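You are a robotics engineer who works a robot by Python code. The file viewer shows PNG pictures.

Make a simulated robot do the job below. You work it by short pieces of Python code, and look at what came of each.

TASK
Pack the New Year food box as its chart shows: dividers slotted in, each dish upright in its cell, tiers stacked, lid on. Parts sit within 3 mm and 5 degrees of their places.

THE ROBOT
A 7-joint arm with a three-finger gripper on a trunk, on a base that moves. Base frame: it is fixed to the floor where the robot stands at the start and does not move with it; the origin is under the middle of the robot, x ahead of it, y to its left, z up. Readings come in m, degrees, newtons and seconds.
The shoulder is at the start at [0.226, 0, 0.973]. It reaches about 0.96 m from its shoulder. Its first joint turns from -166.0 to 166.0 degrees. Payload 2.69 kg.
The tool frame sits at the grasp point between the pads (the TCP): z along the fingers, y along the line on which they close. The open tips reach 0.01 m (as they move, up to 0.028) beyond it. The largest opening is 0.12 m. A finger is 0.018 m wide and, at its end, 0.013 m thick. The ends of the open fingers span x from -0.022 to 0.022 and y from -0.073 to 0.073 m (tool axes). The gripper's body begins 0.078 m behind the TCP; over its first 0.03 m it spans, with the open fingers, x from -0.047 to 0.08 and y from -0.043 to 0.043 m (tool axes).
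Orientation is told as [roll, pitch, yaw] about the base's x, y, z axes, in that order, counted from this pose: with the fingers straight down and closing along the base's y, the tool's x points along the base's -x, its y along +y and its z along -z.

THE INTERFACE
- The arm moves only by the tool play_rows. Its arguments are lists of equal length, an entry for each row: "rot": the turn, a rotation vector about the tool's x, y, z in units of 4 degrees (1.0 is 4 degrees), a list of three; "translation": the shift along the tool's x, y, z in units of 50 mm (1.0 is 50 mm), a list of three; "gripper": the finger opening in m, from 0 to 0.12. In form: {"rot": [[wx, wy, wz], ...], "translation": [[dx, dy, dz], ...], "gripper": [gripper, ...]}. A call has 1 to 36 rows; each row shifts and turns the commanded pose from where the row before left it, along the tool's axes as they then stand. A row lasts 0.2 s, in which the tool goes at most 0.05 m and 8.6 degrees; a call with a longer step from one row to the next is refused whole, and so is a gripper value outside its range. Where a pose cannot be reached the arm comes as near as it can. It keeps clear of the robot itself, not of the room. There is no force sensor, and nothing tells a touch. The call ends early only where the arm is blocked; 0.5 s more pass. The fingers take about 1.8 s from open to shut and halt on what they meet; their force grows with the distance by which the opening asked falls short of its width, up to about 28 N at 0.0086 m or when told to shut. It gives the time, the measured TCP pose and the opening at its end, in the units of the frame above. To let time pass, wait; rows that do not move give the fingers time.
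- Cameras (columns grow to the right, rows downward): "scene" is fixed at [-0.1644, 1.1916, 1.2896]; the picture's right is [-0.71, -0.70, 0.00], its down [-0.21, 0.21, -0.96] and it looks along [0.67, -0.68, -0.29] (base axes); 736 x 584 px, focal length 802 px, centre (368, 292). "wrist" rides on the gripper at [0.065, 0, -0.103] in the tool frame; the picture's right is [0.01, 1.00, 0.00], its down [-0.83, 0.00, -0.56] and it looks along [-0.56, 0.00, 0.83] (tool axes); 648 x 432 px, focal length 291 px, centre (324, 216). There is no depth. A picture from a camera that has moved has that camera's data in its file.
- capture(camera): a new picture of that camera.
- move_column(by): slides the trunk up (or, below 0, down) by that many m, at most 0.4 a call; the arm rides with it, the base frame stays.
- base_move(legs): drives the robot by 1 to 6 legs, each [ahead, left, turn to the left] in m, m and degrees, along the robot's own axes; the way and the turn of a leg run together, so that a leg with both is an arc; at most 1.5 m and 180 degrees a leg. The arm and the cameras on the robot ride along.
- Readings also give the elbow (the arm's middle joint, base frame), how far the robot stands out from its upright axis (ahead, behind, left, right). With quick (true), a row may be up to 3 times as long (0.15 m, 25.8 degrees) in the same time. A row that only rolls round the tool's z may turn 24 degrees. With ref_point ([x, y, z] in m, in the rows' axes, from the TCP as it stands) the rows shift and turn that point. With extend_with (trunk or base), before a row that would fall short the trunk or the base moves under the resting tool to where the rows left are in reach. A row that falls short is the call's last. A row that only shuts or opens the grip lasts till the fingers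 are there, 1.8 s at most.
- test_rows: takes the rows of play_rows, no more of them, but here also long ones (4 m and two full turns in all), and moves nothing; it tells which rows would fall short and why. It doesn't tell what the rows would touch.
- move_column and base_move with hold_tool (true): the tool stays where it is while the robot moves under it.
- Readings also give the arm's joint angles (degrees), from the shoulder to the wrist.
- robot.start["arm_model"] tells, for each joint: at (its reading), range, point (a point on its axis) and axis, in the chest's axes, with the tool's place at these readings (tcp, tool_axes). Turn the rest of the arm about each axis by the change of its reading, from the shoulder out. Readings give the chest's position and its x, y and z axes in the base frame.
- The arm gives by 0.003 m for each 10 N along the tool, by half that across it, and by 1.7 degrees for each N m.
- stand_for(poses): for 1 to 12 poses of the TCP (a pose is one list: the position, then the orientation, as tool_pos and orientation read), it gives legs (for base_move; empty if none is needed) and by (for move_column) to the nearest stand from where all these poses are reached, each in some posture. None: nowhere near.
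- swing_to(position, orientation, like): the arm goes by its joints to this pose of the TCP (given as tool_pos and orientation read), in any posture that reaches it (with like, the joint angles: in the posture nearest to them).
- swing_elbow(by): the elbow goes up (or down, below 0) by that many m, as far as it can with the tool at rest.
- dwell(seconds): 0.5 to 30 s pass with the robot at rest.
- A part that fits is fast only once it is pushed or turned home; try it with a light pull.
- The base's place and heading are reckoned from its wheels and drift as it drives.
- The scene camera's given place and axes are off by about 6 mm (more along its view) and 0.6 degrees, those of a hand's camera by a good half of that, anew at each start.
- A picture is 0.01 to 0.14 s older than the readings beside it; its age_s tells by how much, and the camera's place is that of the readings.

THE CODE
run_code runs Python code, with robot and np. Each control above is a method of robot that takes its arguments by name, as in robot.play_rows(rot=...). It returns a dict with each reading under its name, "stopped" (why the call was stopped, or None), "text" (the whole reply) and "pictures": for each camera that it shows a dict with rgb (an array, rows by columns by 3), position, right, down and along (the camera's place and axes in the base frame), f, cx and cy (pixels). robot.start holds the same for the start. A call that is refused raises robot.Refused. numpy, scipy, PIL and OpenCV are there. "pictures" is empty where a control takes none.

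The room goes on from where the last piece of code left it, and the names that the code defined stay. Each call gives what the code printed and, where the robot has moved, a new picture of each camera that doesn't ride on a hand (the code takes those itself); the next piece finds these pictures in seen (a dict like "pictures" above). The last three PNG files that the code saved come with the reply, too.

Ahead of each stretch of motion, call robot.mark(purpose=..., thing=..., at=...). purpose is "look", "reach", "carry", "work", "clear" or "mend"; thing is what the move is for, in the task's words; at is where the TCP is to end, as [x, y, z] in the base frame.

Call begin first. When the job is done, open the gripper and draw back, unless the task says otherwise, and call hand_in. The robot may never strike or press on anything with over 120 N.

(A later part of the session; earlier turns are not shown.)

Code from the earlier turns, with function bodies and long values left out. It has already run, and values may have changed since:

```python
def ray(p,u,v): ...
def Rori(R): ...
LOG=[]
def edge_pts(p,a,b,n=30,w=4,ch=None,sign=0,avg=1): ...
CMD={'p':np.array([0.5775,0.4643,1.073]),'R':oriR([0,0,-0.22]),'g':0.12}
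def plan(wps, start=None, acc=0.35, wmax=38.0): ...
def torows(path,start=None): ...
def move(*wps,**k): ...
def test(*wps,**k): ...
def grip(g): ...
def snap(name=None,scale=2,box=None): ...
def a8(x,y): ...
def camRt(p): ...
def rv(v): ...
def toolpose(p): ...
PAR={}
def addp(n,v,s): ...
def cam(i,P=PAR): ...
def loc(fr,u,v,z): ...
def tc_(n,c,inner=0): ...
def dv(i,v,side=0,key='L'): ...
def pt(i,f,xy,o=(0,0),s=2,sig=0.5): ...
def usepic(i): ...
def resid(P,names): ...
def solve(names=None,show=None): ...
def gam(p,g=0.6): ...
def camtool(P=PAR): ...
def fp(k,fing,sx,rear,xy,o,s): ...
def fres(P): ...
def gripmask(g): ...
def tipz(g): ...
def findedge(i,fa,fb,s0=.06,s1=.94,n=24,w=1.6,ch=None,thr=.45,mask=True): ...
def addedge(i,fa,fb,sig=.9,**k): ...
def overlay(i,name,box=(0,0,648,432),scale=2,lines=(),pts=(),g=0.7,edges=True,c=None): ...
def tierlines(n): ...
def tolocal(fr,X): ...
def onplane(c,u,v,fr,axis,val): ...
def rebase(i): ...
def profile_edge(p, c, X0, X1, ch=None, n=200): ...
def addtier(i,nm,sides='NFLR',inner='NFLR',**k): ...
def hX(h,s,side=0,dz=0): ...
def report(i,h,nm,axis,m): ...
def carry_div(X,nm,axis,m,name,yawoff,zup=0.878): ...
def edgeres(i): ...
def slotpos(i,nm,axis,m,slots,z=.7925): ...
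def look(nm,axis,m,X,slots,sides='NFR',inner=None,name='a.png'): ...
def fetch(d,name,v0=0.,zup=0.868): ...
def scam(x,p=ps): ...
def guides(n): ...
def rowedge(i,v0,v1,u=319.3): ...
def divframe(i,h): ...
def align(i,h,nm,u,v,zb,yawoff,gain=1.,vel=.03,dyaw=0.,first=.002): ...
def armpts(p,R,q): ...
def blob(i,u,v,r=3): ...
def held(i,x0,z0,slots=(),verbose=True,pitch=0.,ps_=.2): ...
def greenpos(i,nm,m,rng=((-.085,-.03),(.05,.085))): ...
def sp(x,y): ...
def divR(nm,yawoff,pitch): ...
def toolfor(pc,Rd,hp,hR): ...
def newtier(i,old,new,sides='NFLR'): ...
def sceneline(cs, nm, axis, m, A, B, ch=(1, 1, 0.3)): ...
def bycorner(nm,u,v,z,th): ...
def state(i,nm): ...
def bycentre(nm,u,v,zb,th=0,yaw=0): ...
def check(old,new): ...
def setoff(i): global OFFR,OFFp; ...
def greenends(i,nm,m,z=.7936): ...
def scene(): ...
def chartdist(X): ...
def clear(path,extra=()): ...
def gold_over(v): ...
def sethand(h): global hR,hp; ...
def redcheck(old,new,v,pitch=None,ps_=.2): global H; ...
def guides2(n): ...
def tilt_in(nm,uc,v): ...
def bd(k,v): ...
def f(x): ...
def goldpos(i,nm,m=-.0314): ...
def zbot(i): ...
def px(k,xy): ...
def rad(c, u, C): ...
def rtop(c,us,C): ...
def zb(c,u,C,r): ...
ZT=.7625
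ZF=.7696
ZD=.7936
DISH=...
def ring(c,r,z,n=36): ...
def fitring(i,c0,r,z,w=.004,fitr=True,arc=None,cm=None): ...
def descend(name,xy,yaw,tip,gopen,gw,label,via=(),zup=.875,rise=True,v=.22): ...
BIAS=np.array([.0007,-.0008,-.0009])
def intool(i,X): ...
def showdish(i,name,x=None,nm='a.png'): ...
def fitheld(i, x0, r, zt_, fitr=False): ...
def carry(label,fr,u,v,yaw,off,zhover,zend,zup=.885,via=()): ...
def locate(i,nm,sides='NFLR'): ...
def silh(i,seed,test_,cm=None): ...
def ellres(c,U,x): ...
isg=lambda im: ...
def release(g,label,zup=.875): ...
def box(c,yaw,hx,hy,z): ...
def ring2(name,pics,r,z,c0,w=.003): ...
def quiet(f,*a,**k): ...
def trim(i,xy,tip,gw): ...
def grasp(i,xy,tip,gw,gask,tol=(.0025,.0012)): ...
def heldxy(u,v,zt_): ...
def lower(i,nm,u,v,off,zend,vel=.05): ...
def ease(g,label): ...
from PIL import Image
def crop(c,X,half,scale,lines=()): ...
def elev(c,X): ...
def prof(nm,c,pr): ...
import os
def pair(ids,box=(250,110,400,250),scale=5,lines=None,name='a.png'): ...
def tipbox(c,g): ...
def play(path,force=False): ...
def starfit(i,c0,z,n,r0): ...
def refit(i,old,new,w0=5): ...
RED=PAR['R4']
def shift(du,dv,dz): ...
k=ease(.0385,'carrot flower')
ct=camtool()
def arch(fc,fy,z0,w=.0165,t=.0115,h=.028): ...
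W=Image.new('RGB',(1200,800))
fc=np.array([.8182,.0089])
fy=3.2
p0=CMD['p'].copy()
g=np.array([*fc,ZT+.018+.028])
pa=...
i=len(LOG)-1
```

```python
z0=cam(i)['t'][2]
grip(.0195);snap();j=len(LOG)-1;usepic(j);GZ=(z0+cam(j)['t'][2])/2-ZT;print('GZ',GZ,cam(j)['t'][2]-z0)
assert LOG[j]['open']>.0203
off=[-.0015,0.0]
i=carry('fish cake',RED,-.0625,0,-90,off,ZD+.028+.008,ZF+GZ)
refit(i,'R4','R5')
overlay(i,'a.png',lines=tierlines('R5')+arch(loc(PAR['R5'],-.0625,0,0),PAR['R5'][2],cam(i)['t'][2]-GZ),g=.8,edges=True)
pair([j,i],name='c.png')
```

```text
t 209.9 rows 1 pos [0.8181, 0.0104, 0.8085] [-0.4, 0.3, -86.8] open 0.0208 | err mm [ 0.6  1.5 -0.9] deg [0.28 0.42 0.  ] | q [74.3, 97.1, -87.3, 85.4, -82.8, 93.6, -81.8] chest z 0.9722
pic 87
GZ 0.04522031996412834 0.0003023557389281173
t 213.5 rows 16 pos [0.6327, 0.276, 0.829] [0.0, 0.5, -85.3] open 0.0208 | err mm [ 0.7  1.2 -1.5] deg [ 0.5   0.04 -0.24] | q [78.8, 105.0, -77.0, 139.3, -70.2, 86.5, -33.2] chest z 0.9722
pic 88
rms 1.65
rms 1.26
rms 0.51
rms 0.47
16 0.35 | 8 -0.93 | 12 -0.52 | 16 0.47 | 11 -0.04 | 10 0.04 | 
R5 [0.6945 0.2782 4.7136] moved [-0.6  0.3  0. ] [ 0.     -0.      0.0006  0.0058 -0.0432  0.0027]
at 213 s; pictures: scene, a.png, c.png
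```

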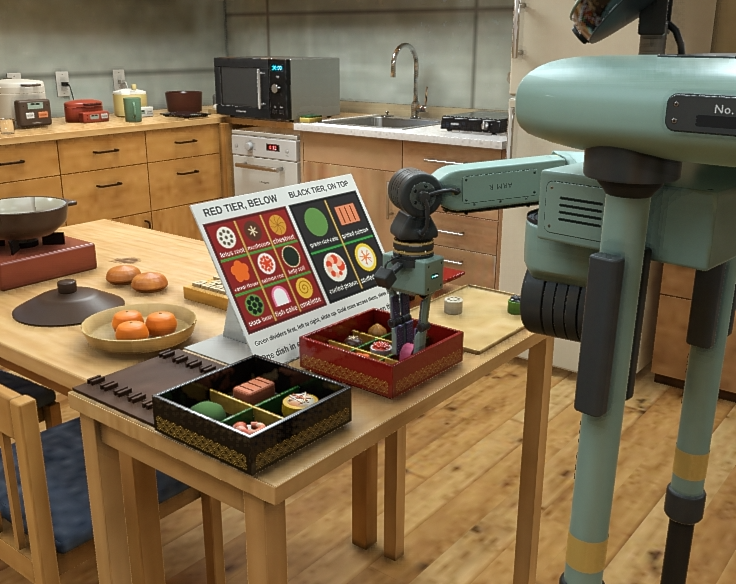

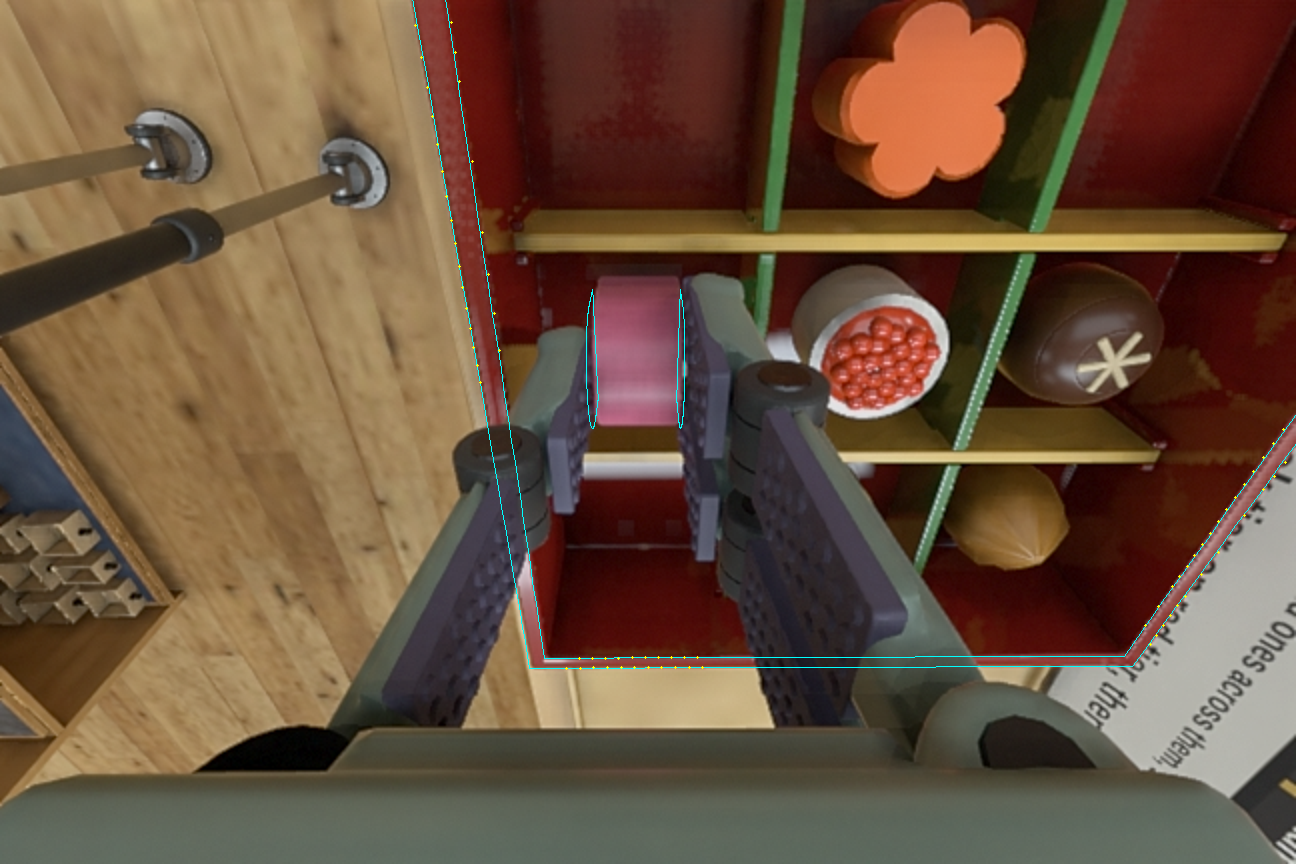

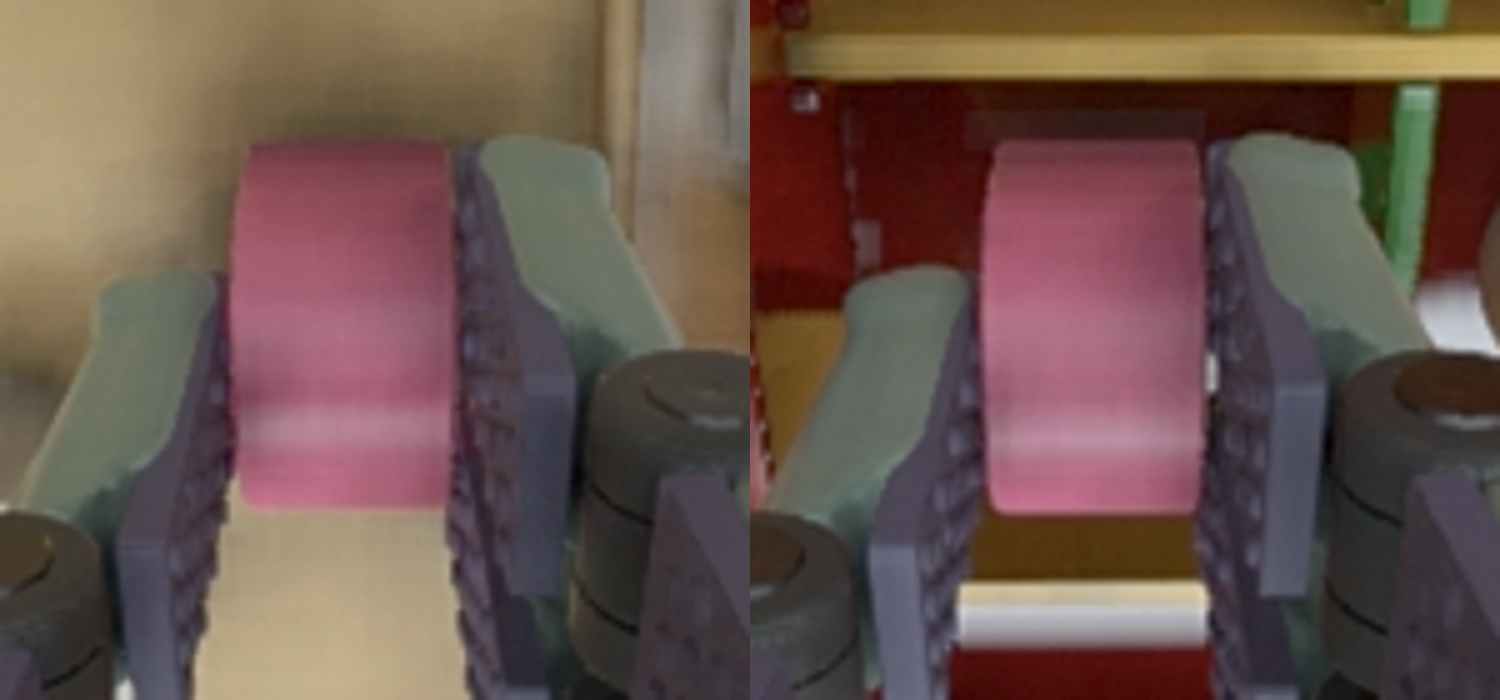

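```python
RED=PAR['R5'];off=[-.0012,0.0001]
j=lower(i,'R5',-.0625,0,(off[0],off[1],GZ),ZF+GZ+.0001,vel=.04)
overlay(j,'a.png',box=(174,60,474,300),scale=4,lines=tipbox(cam(j),LOG[j]['open'])+tierlines('R5')+arch(loc(RED,-.0625,0,0),RED[2],ZF),g=.7,edges=False)
```

```text
dish off its place mm [0.7 2.6]
t 214.5 rows 4 pos [0.6322, 0.2746, 0.8151] [0.0, 0.5, -85.3] open 0.0208 | err mm [ 0.6  1.9 -0. ] deg [ 0.5   0.04 -0.24] | q [79.0, 104.1, -79.5, 140.1, -72.7, 85.4, -33.2] chest z 0.9722
pic 89
rms 0.46
rms 0.48
c89 [-0.0004  0.0001  0.      0.0226 -0.0132 -0.0043] +- [0.0001 0.0003 0.0002 0.0778 0.0684 0.0745]
14 0.36 | 7 -0.96 | 10 -0.33 | 12 0.3 | 10 0.06 | 
dish off mm [-0.3  0.4] base above floor 0.2 tips above dividers -6.3
at 215 s; pictures: scene, a.png
```

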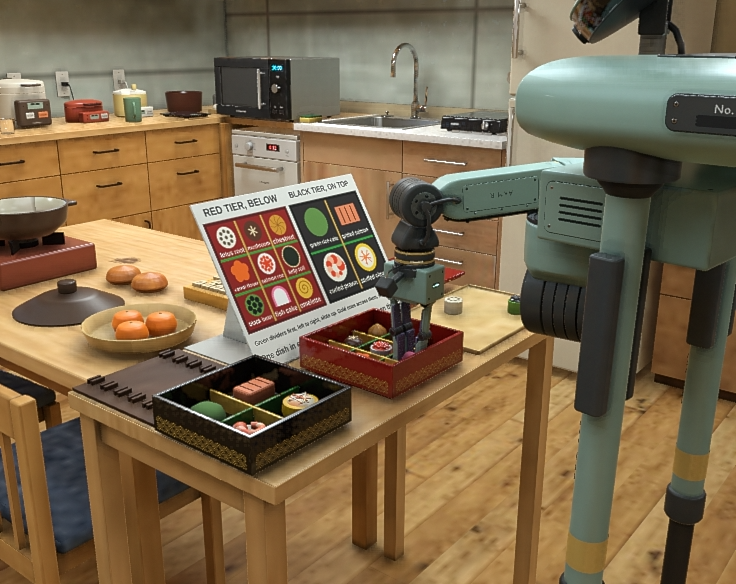

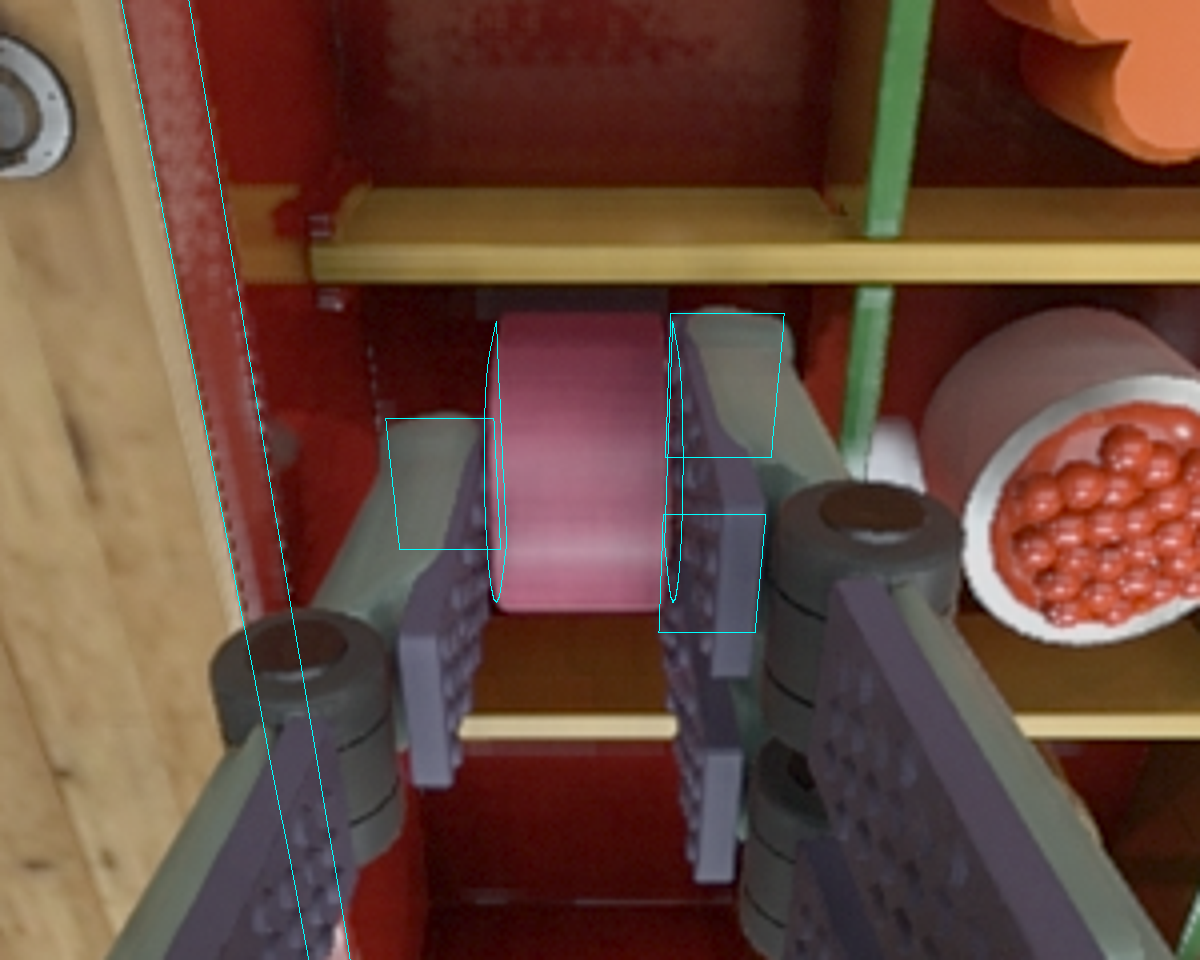

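```python
release(.027,'fish cake');DISH['fish']['done']=1
D=DISH['omelette'];p0=CMD['p'].copy();g=np.array([*D['c'],ZT+.023+.028])
robot.mark(purpose='reach',thing='omelette',at=g.tolist())
move(dict(p=p0+[0,0,.014],v=.05,r=.004),dict(p=[p0[0],p0[1],.875],v=.12,r=.02),dict(p=[g[0],g[1],.875],o=[0,0,-80],g=.052,v=.24,r=.025),dict(p=g+[0,0,.02],v=.1,r=.005),dict(p=g-[.0003,.001,-.0009],v=.06))
snap();i=len(LOG)-1;usepic(i)
x=fitring(i,D['c'],D['r'],D['zr'],w=.002);showdish(i,'omelette',x)
```

```text
t 215.1 rows 1 pos [0.6331, 0.2747, 0.8158] [0.0, 0.5, -85.3] open 0.0261 | err mm [1.5 2.  0.7] deg [ 0.5   0.04 -0.24] | q [78.8, 104.1, -79.6, 139.9, -72.8, 85.4, -33.1] chest z 0.9722
t 218.9 rows 17 pos [0.6908, -0.169, 0.8119] [0.1, 0.2, -80.1] open 0.0517 | err mm [-1.1  0.4 -2.5] deg [ 0.21 -0.06 -0.1 ] | q [92.3, 95.5, -85.3, 78.5, -85.3, 95.7, -113.4] chest z 0.9723
pic 90
ring [ 0.6913 -0.1678  0.0182] inliers 34 of 72
omelette in tool mm [ 1.1  0.4 49.2] tip above tray 21.3
at 219 s; pictures: scene, a.png
```

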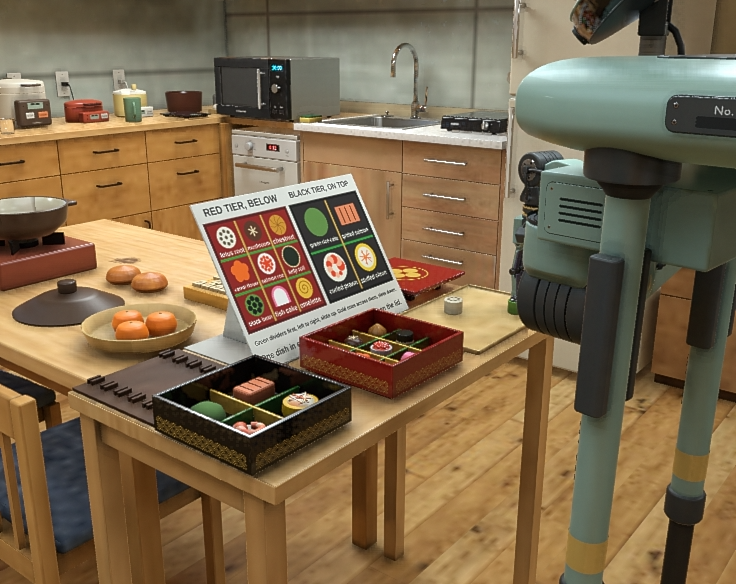

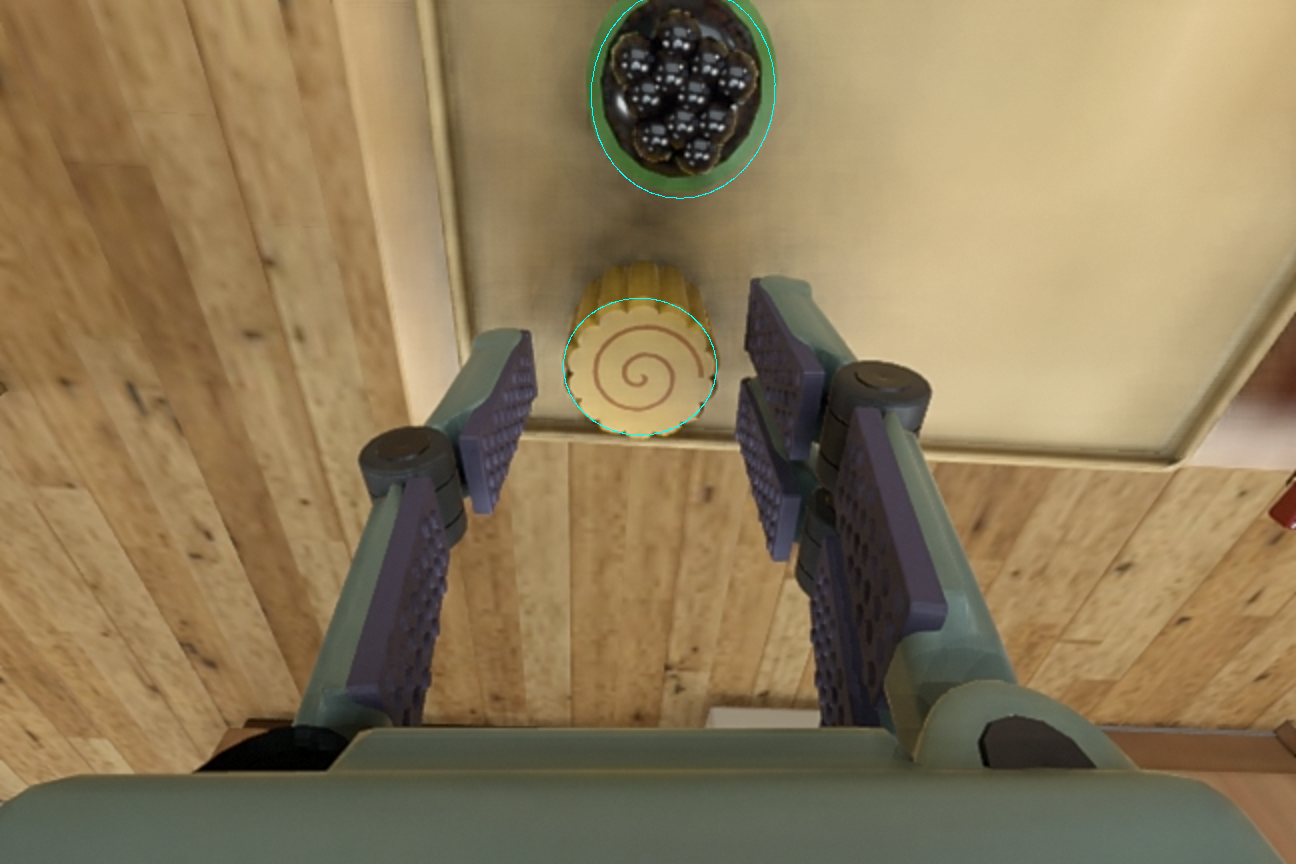

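```python
p=CMD['p']+[0,0,.0015]
play([(p,CMD['R'],.042),(p,CMD['R'],.0315)])
snap();j=len(LOG)-1;usepic(j);GZ=cam(j)['t'][2]-ZT;print('GZ',GZ)
xh=fitheld(j,[0.0005,0.0],.0178,GZ-.0282,fitr=True)
pair([i,j],name='b.png')
```

```text
t 219.8 rows 2 pos [0.6916, -0.1686, 0.8145] [0.1, 0.2, -80.1] open 0.0356 | err mm [-0.3  0.8 -1.4] deg [ 0.21 -0.06 -0.1 ] | q [92.2, 95.6, -85.2, 78.5, -85.2, 95.8, -113.4] chest z 0.9723
pic 91
GZ 0.05101163024715105
ring [0.0014 0.0003 0.0182] inliers 25 of 47
at 220 s; pictures: scene, b.png
```

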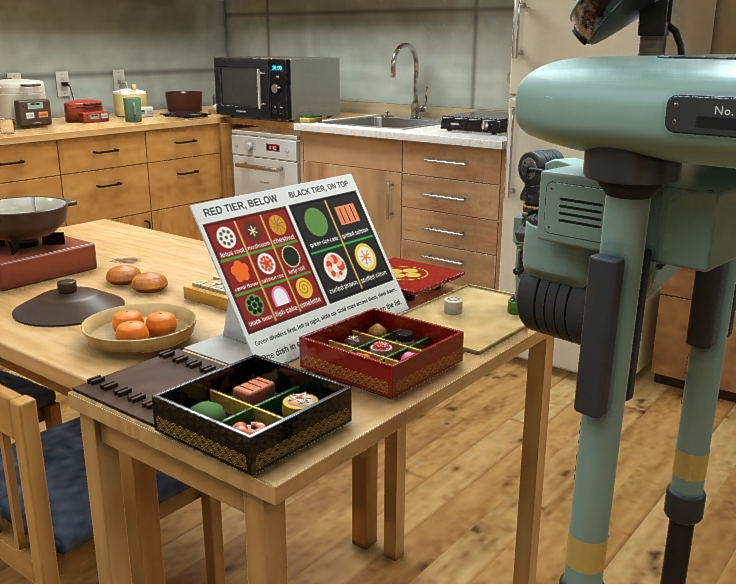

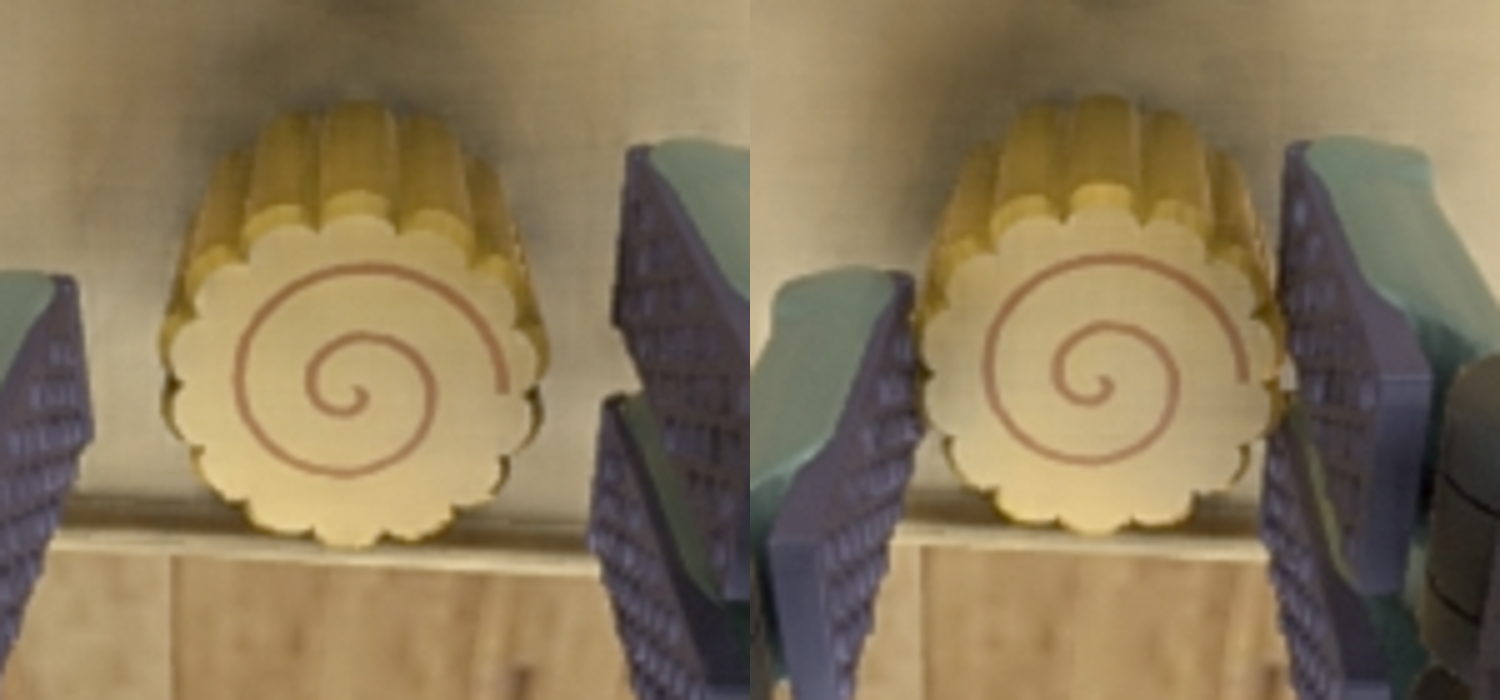

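```python
st=heldxy(2*(250+(1100-750)/5),2*(110+375/5),GZ-.0282);print(st)
off=[st[0],st[1]]
i=carry('omelette',RED,-.0625+.003,-.0625+.003,-45,off,ZD+.028+.010,ZD+.029)
refit(i,'R5','R6')
overlay(i,'a.png',lines=tierlines('R6')+ring(loc(PAR['R6'],-.0625,-.0625,0),.018,cam(i)['t'][2]-GZ+.0282),g=.8,edges=True)
pair([j,i],name='c.png')
```

```text
[0.0007 0.0004]
t 223.6 rows 17 pos [0.6407, 0.2143, 0.8341] [0.2, 0.1, -40.5] open 0.0356 | err mm [1.1 0.3 1.6] deg [ 0.22 -0.05 -0.21] | q [87.0, 102.8, -77.2, 136.0, -71.9, 89.3, -89.3] chest z 0.9732
pic 92
rms 0.7
rms 0.35
rms 0.35
rms 0.34
15 0.05 | 15 -0.07 | 12 -0.25 | 9 0.39 | 17 -0.47 | 15 0.54 | 
R6 [0.6956 0.2764 4.9095] moved [ 1.  -1.9  0. ] [-0.      0.      0.0001  0.0005 -0.0054 -0.0005]
at 224 s; pictures: scene, a.png, c.png
```

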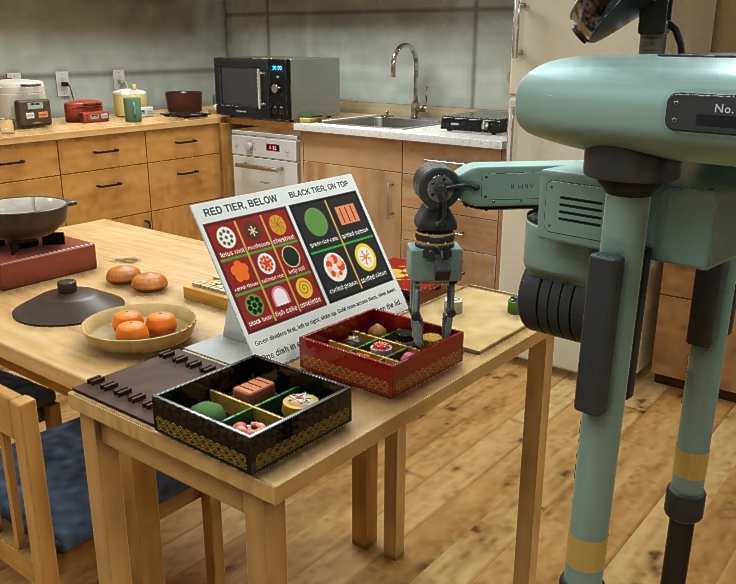

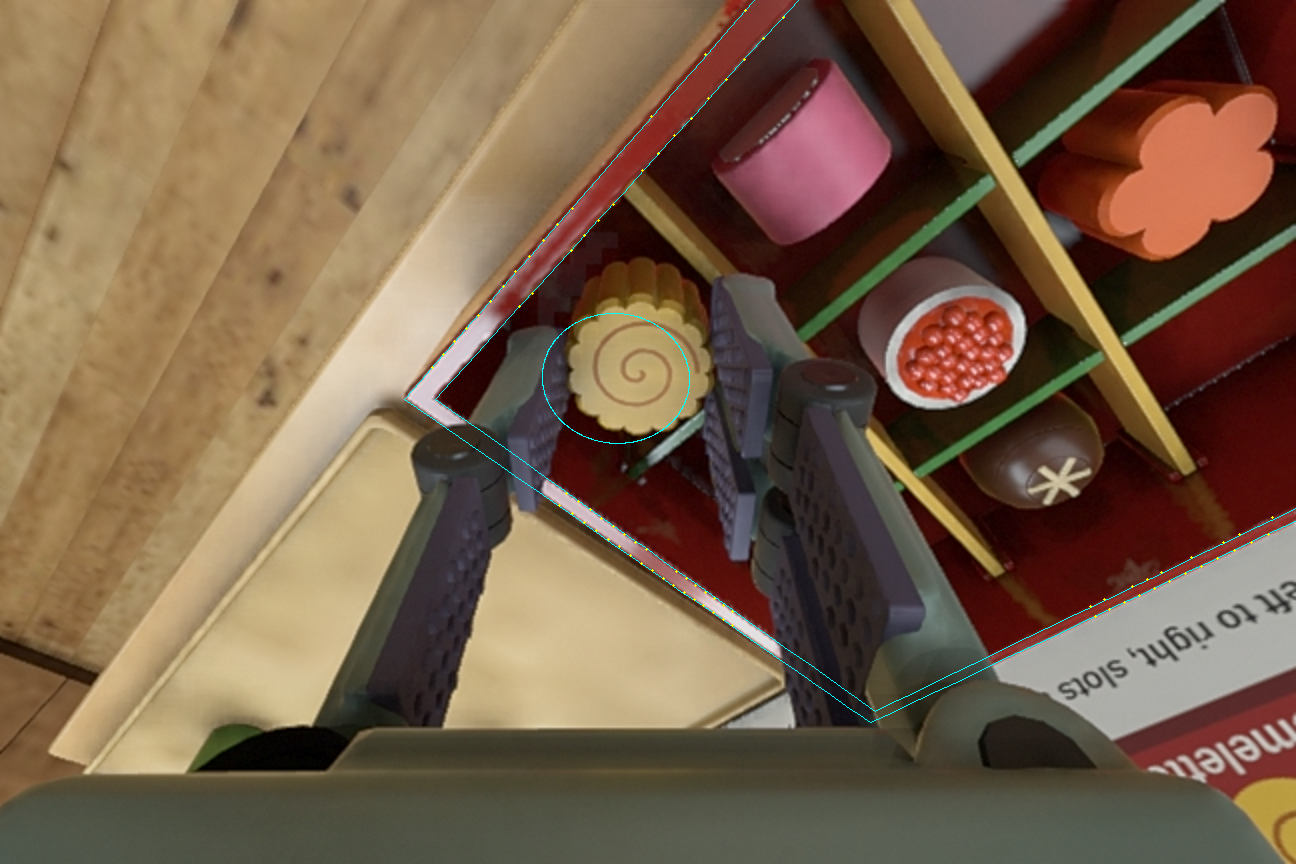

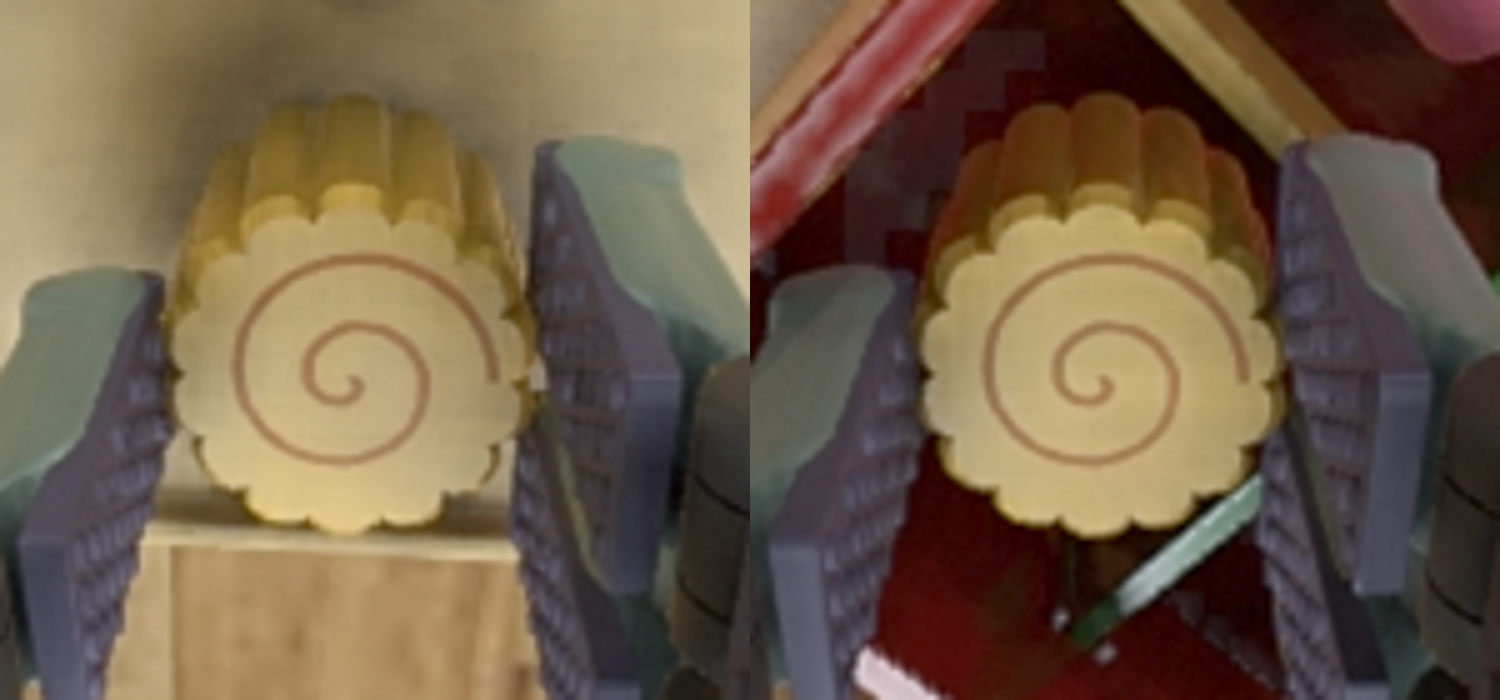

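```python
RED=PAR['R6']
j=lower(i,'R6',-.0625,-.0625,(off[0],off[1],GZ),ZD+.028+.0003,vel=.04)
overlay(j,'a.png',box=(174,60,474,300),scale=4,lines=tipbox(cam(j),LOG[j]['open'])+tierlines('R6'),g=.7,edges=False)
def wallgap(c,g):
    P=np.array([tolocal(RED,c['t']+c['R']@[x,y,.015]) for x,y in((-.009,-g/2-.013),(.009,-g/2-.013),(-.022,g/2+.013),(.022,g/2+.013))]);print('gap to walls',((.0915-np.abs(P[:,:2]).max(1))*1000).round(1))
wallgap(cam(j),LOG[j]['open'])
```

```text
dish off its place mm [1.7 6.7]
t 224.6 rows 4 pos [0.6391, 0.2085, 0.825] [0.5, 0.0, -40.6] open 0.0356 | err mm [ 0.4 -0.1  4.1] deg [ 0.38 -0.32 -0.31] | q [88.0, 101.8, -78.6, 136.2, -73.6, 88.8, -90.4] chest z 0.9735
pic 93
rms 0.79
rms 0.45
c93 [ 0.     -0.0005 -0.0003 -0.0553  0.0801  0.0107] +- [0.0001 0.0002 0.0003 0.0879 0.0884 0.072 ]
10 0.06 | 11 0.04 | 10 -0.47 | 10 0.18 | 15 -0.64 | 14 0.5 | 
dish off mm [0.5 0.3] base above floor 4.1 tips above dividers 3.2
gap to walls [ 0.4  1.2 34.3 36. ]
at 225 s; pictures: scene, a.png
```

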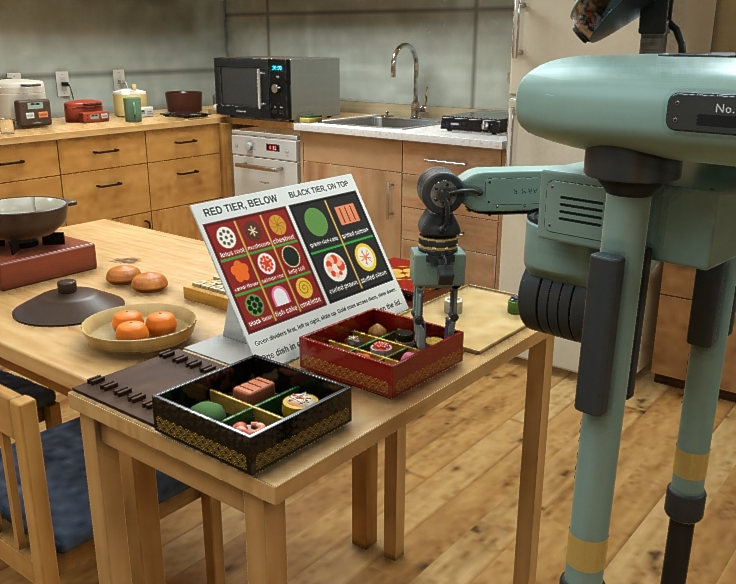

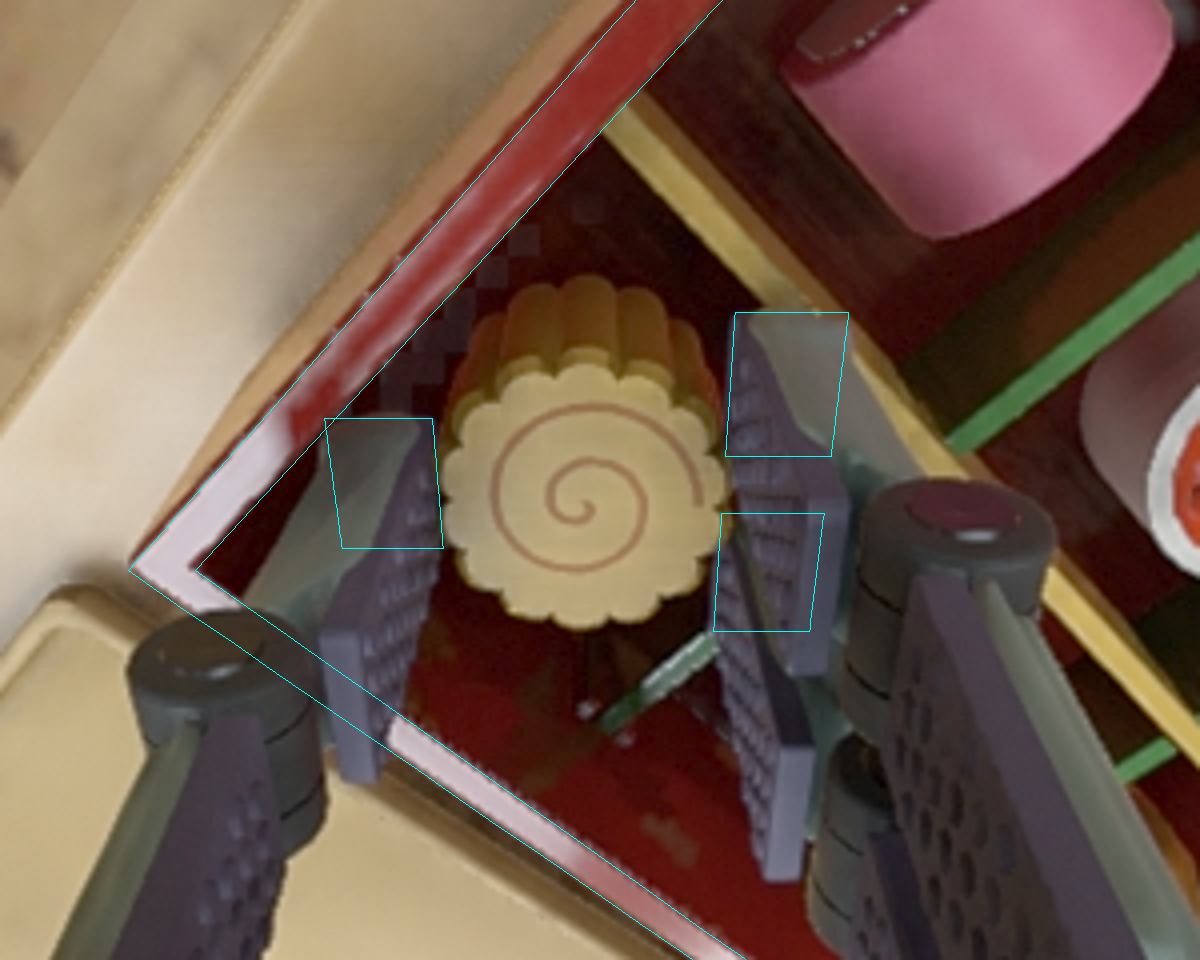

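```python
def divlines(fr,pos=(-.03125,.03125),z=None):
    z=ZD if z is None else z;out=[]
    for a in pos:
        for s in(-.002,.002):
            out+=[(loc(fr,a+s,-.0905,0)*[1,1,0]+[0,0,z],loc(fr,a+s,.0905,0)*[1,1,0]+[0,0,z]),(loc(fr,-.0905,a+s,0)*[1,1,0]+[0,0,z],loc(fr,.0905,a+s,0)*[1,1,0]+[0,0,z])]
    return out
overlay(93,'a.png',box=(230,0,648,320),scale=3,lines=divlines(RED),g=.7,edges=False)
overlay(88,'b.png',box=(230,0,648,320),scale=3,lines=divlines(PAR['R5']),g=.7,edges=False)
```

```text
at 225 s; pictures: a.png, b.png
```

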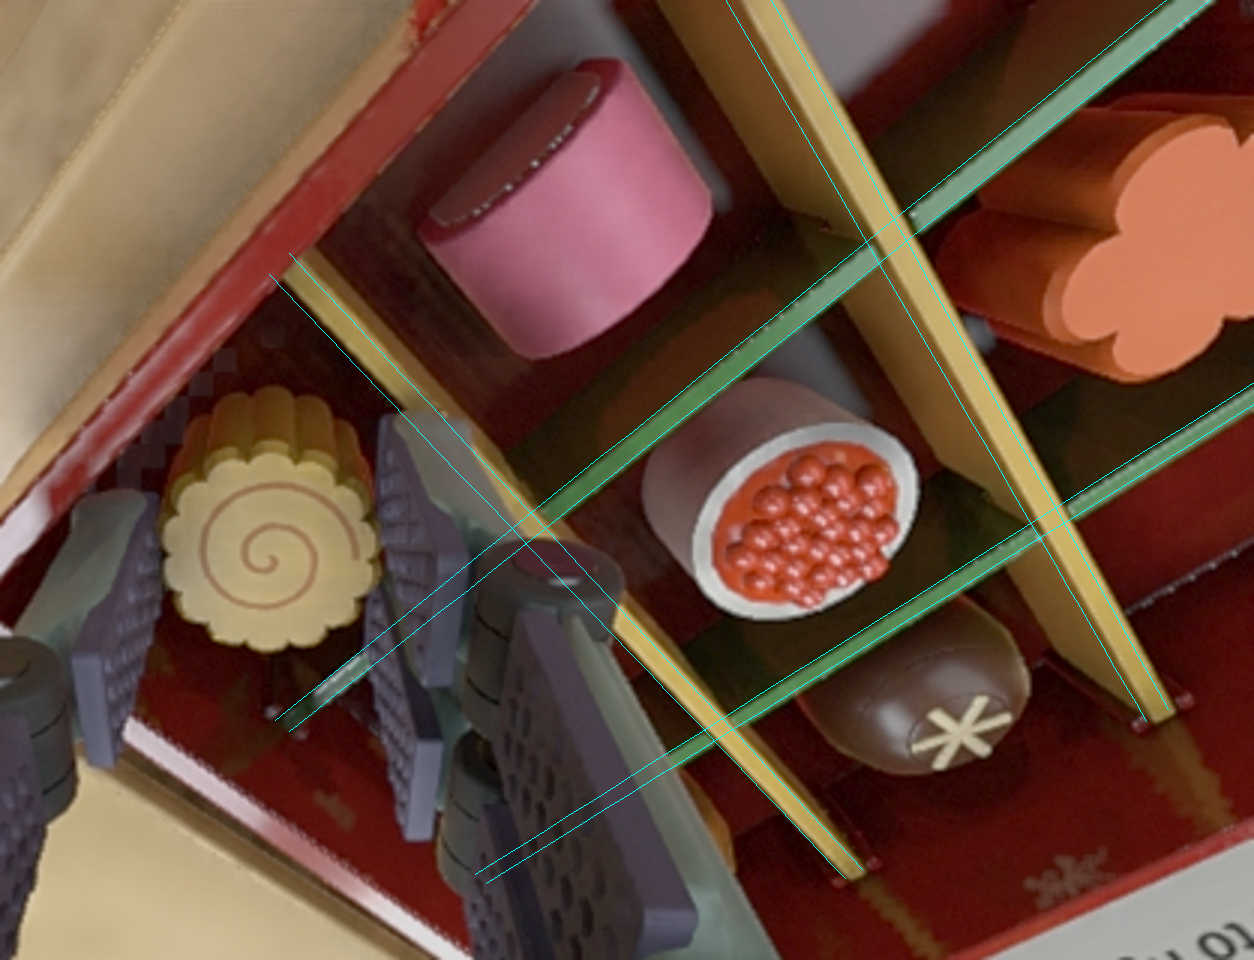

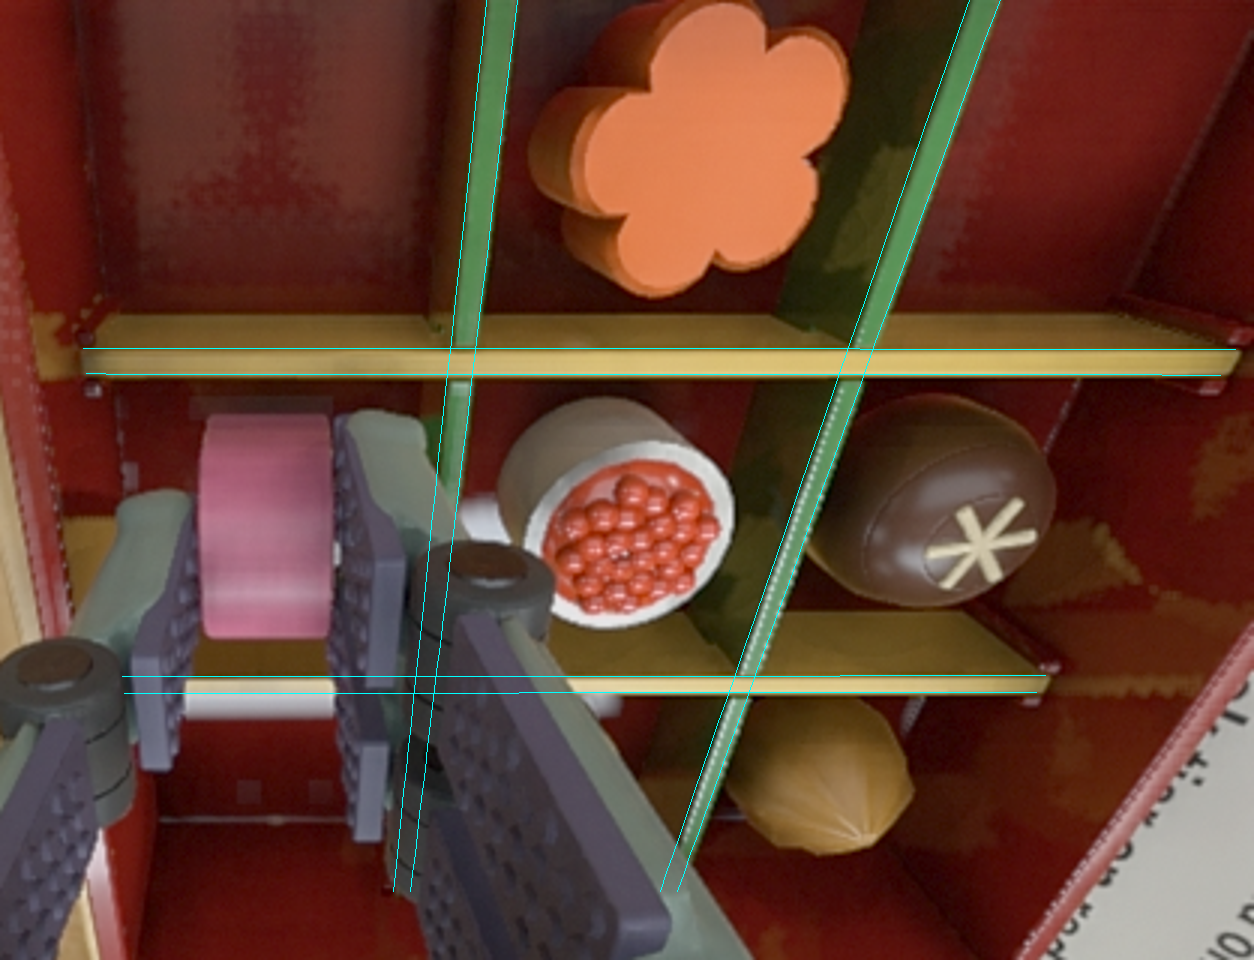

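```python
shift(.0004,.0006,.0025)
k=ease(.0392,'omelette');locate(k,'R6');print('tips',cam(k)['t'][2]-.028-ZD);wallgap(cam(k),LOG[k]['open'])
overlay(k,'a.png',box=(174,60,474,300),scale=4,lines=tierlines('R6')+ring(loc(RED,-.0625,-.0625,0)[:2],.0178,ZF+.0282),pts=[loc(RED,-.0625,-.0625,0)*[1,1,0]+[0,0,ZF+.0282]],g=.7,edges=False)
```

```text
t 225.0 rows 1 pos [0.6392, 0.2086, 0.8251] [0.3, 0.0, -40.5] open 0.0356 | err mm [ 0.1 -0.6  1.7] deg [ 0.23 -0.19 -0.21] | q [87.9, 101.9, -78.5, 136.2, -73.5, 88.9, -90.3] chest z 0.9732
t 225.6 rows 1 pos [0.6415, 0.211, 0.8246] [0.4, 0.5, -40.6] open 0.0385 | err mm [2.4 1.8 1.2] deg [ 0.63  0.12 -0.32] | q [87.8, 101.8, -78.6, 135.9, -73.2, 88.9, -90.4] chest z 0.9732
pic 94
rms 0.79
rms 0.79
c94 [ 0.0002 -0.0015  0.0004 -0.0251 -0.0104 -0.0025] +- [0.0001 0.0002 0.0003 0.0801 0.0739 0.0747]
13 0.64 | 6 -1.77 | 11 -0.29 | 9 0.34 | 17 -0.63 | 14 0.52 | 
tips 0.00282951866389336
gap to walls [ 0.3  1.7 36.2 38.6]
at 226 s; pictures: scene, a.png
```

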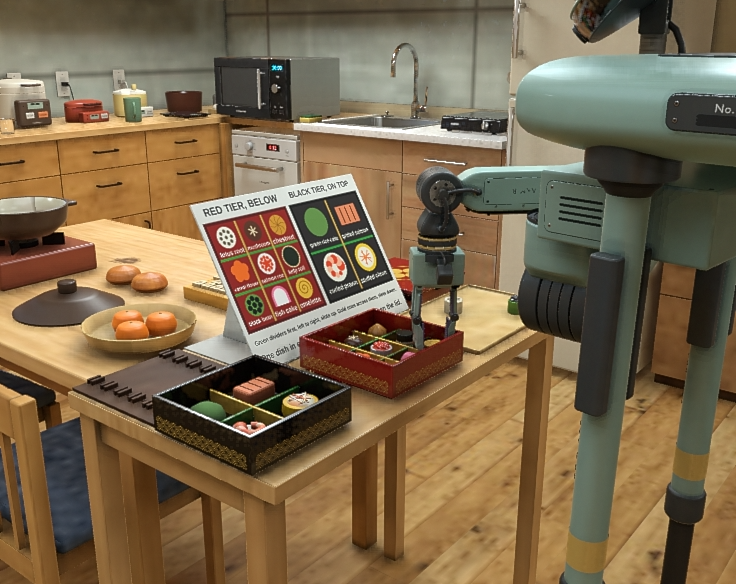

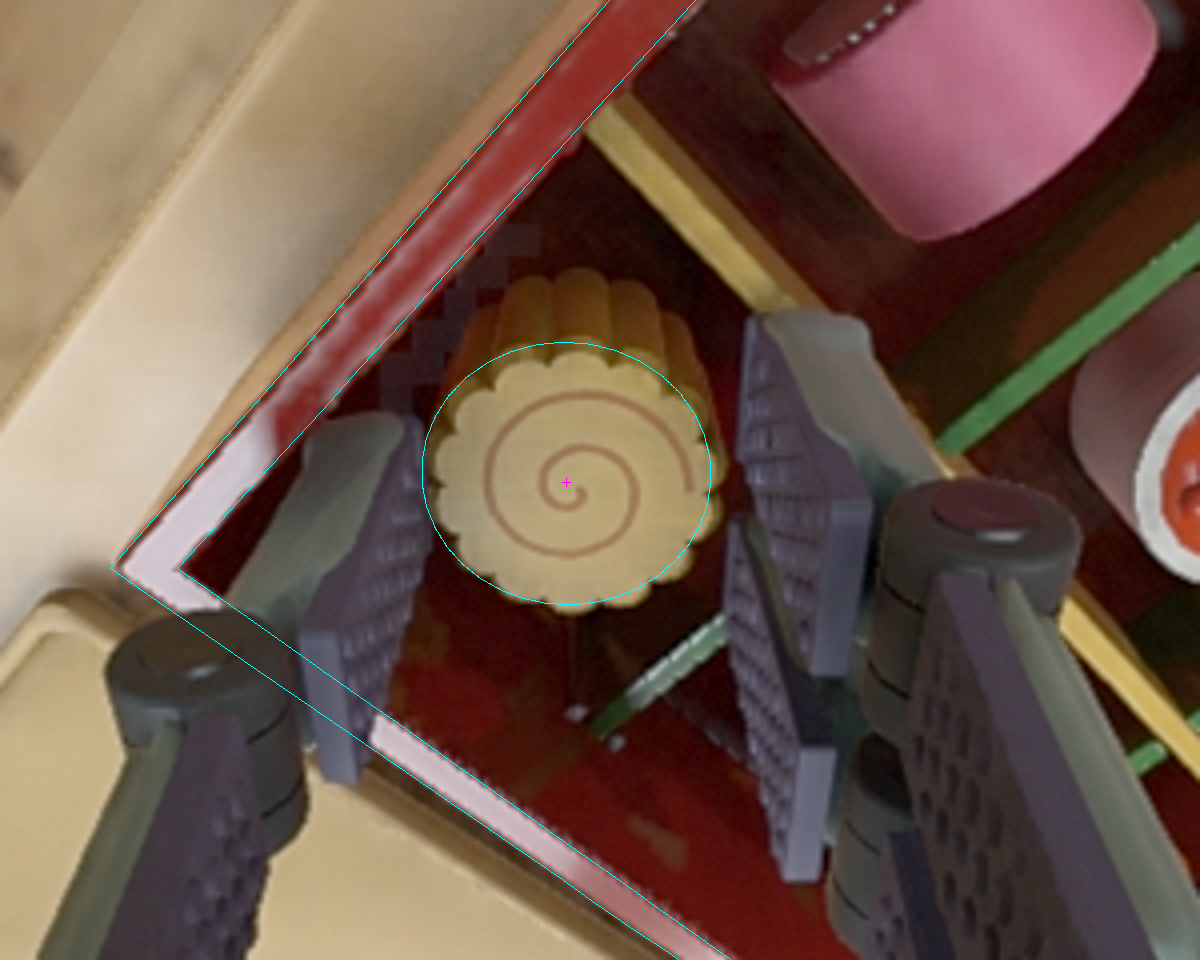

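```python
DISH['omelette']['done']=1
x=fitring(90,DISH['beans']['c'],.018,.7865,w=.002)
D=DISH['beans'];D['c']=(D['c']+x[:2])/2;D['r']=.018
p0=CMD['p'].copy();ty=CMD['R'][:,1];g=np.array([*D['c'],ZT+.0205+.028])
robot.mark(purpose='reach',thing='black beans',at=g.tolist())
move(dict(p=p0+ty*.002+[0,0,.002],v=.02,r=.001),dict(p=p0+ty*.003+[0,0,.012],v=.05,r=.003),dict(p=p0+ty*.006+[0,0,.052],v=.12,r=.02),dict(p=[g[0],g[1],.875],o=[0,0,-85],g=.05,v=.24,r=.025),dict(p=g+[0,0,.02],v=.1,r=.005),dict(p=g-[0,.0005,-.0012],v=.06))
snap();i=len(LOG)-1;usepic(i)
x=fitring(i,D['c'],D['r'],D['zr'],w=.002);showdish(i,'beans',x)
```

```text
ring [ 0.6893 -0.1097  0.0181] inliers 56 of 55
t 228.9 rows 15 pos [0.6893, -0.11, 0.8102] [-0.2, 0.3, -84.9] open 0.0499 | err mm [-0.4  1.  -2. ] deg [0.28 0.23 0.1 ] | q [95.0, 97.6, -86.9, 90.7, -82.1, 93.2, -99.0] chest z 0.9732
pic 95
ring [ 0.6905 -0.1099  0.0166] inliers 44 of 72
beans in tool mm [ 0.3  2.1 47.9] tip above tray 20.0
at 229 s; pictures: scene, a.png
```

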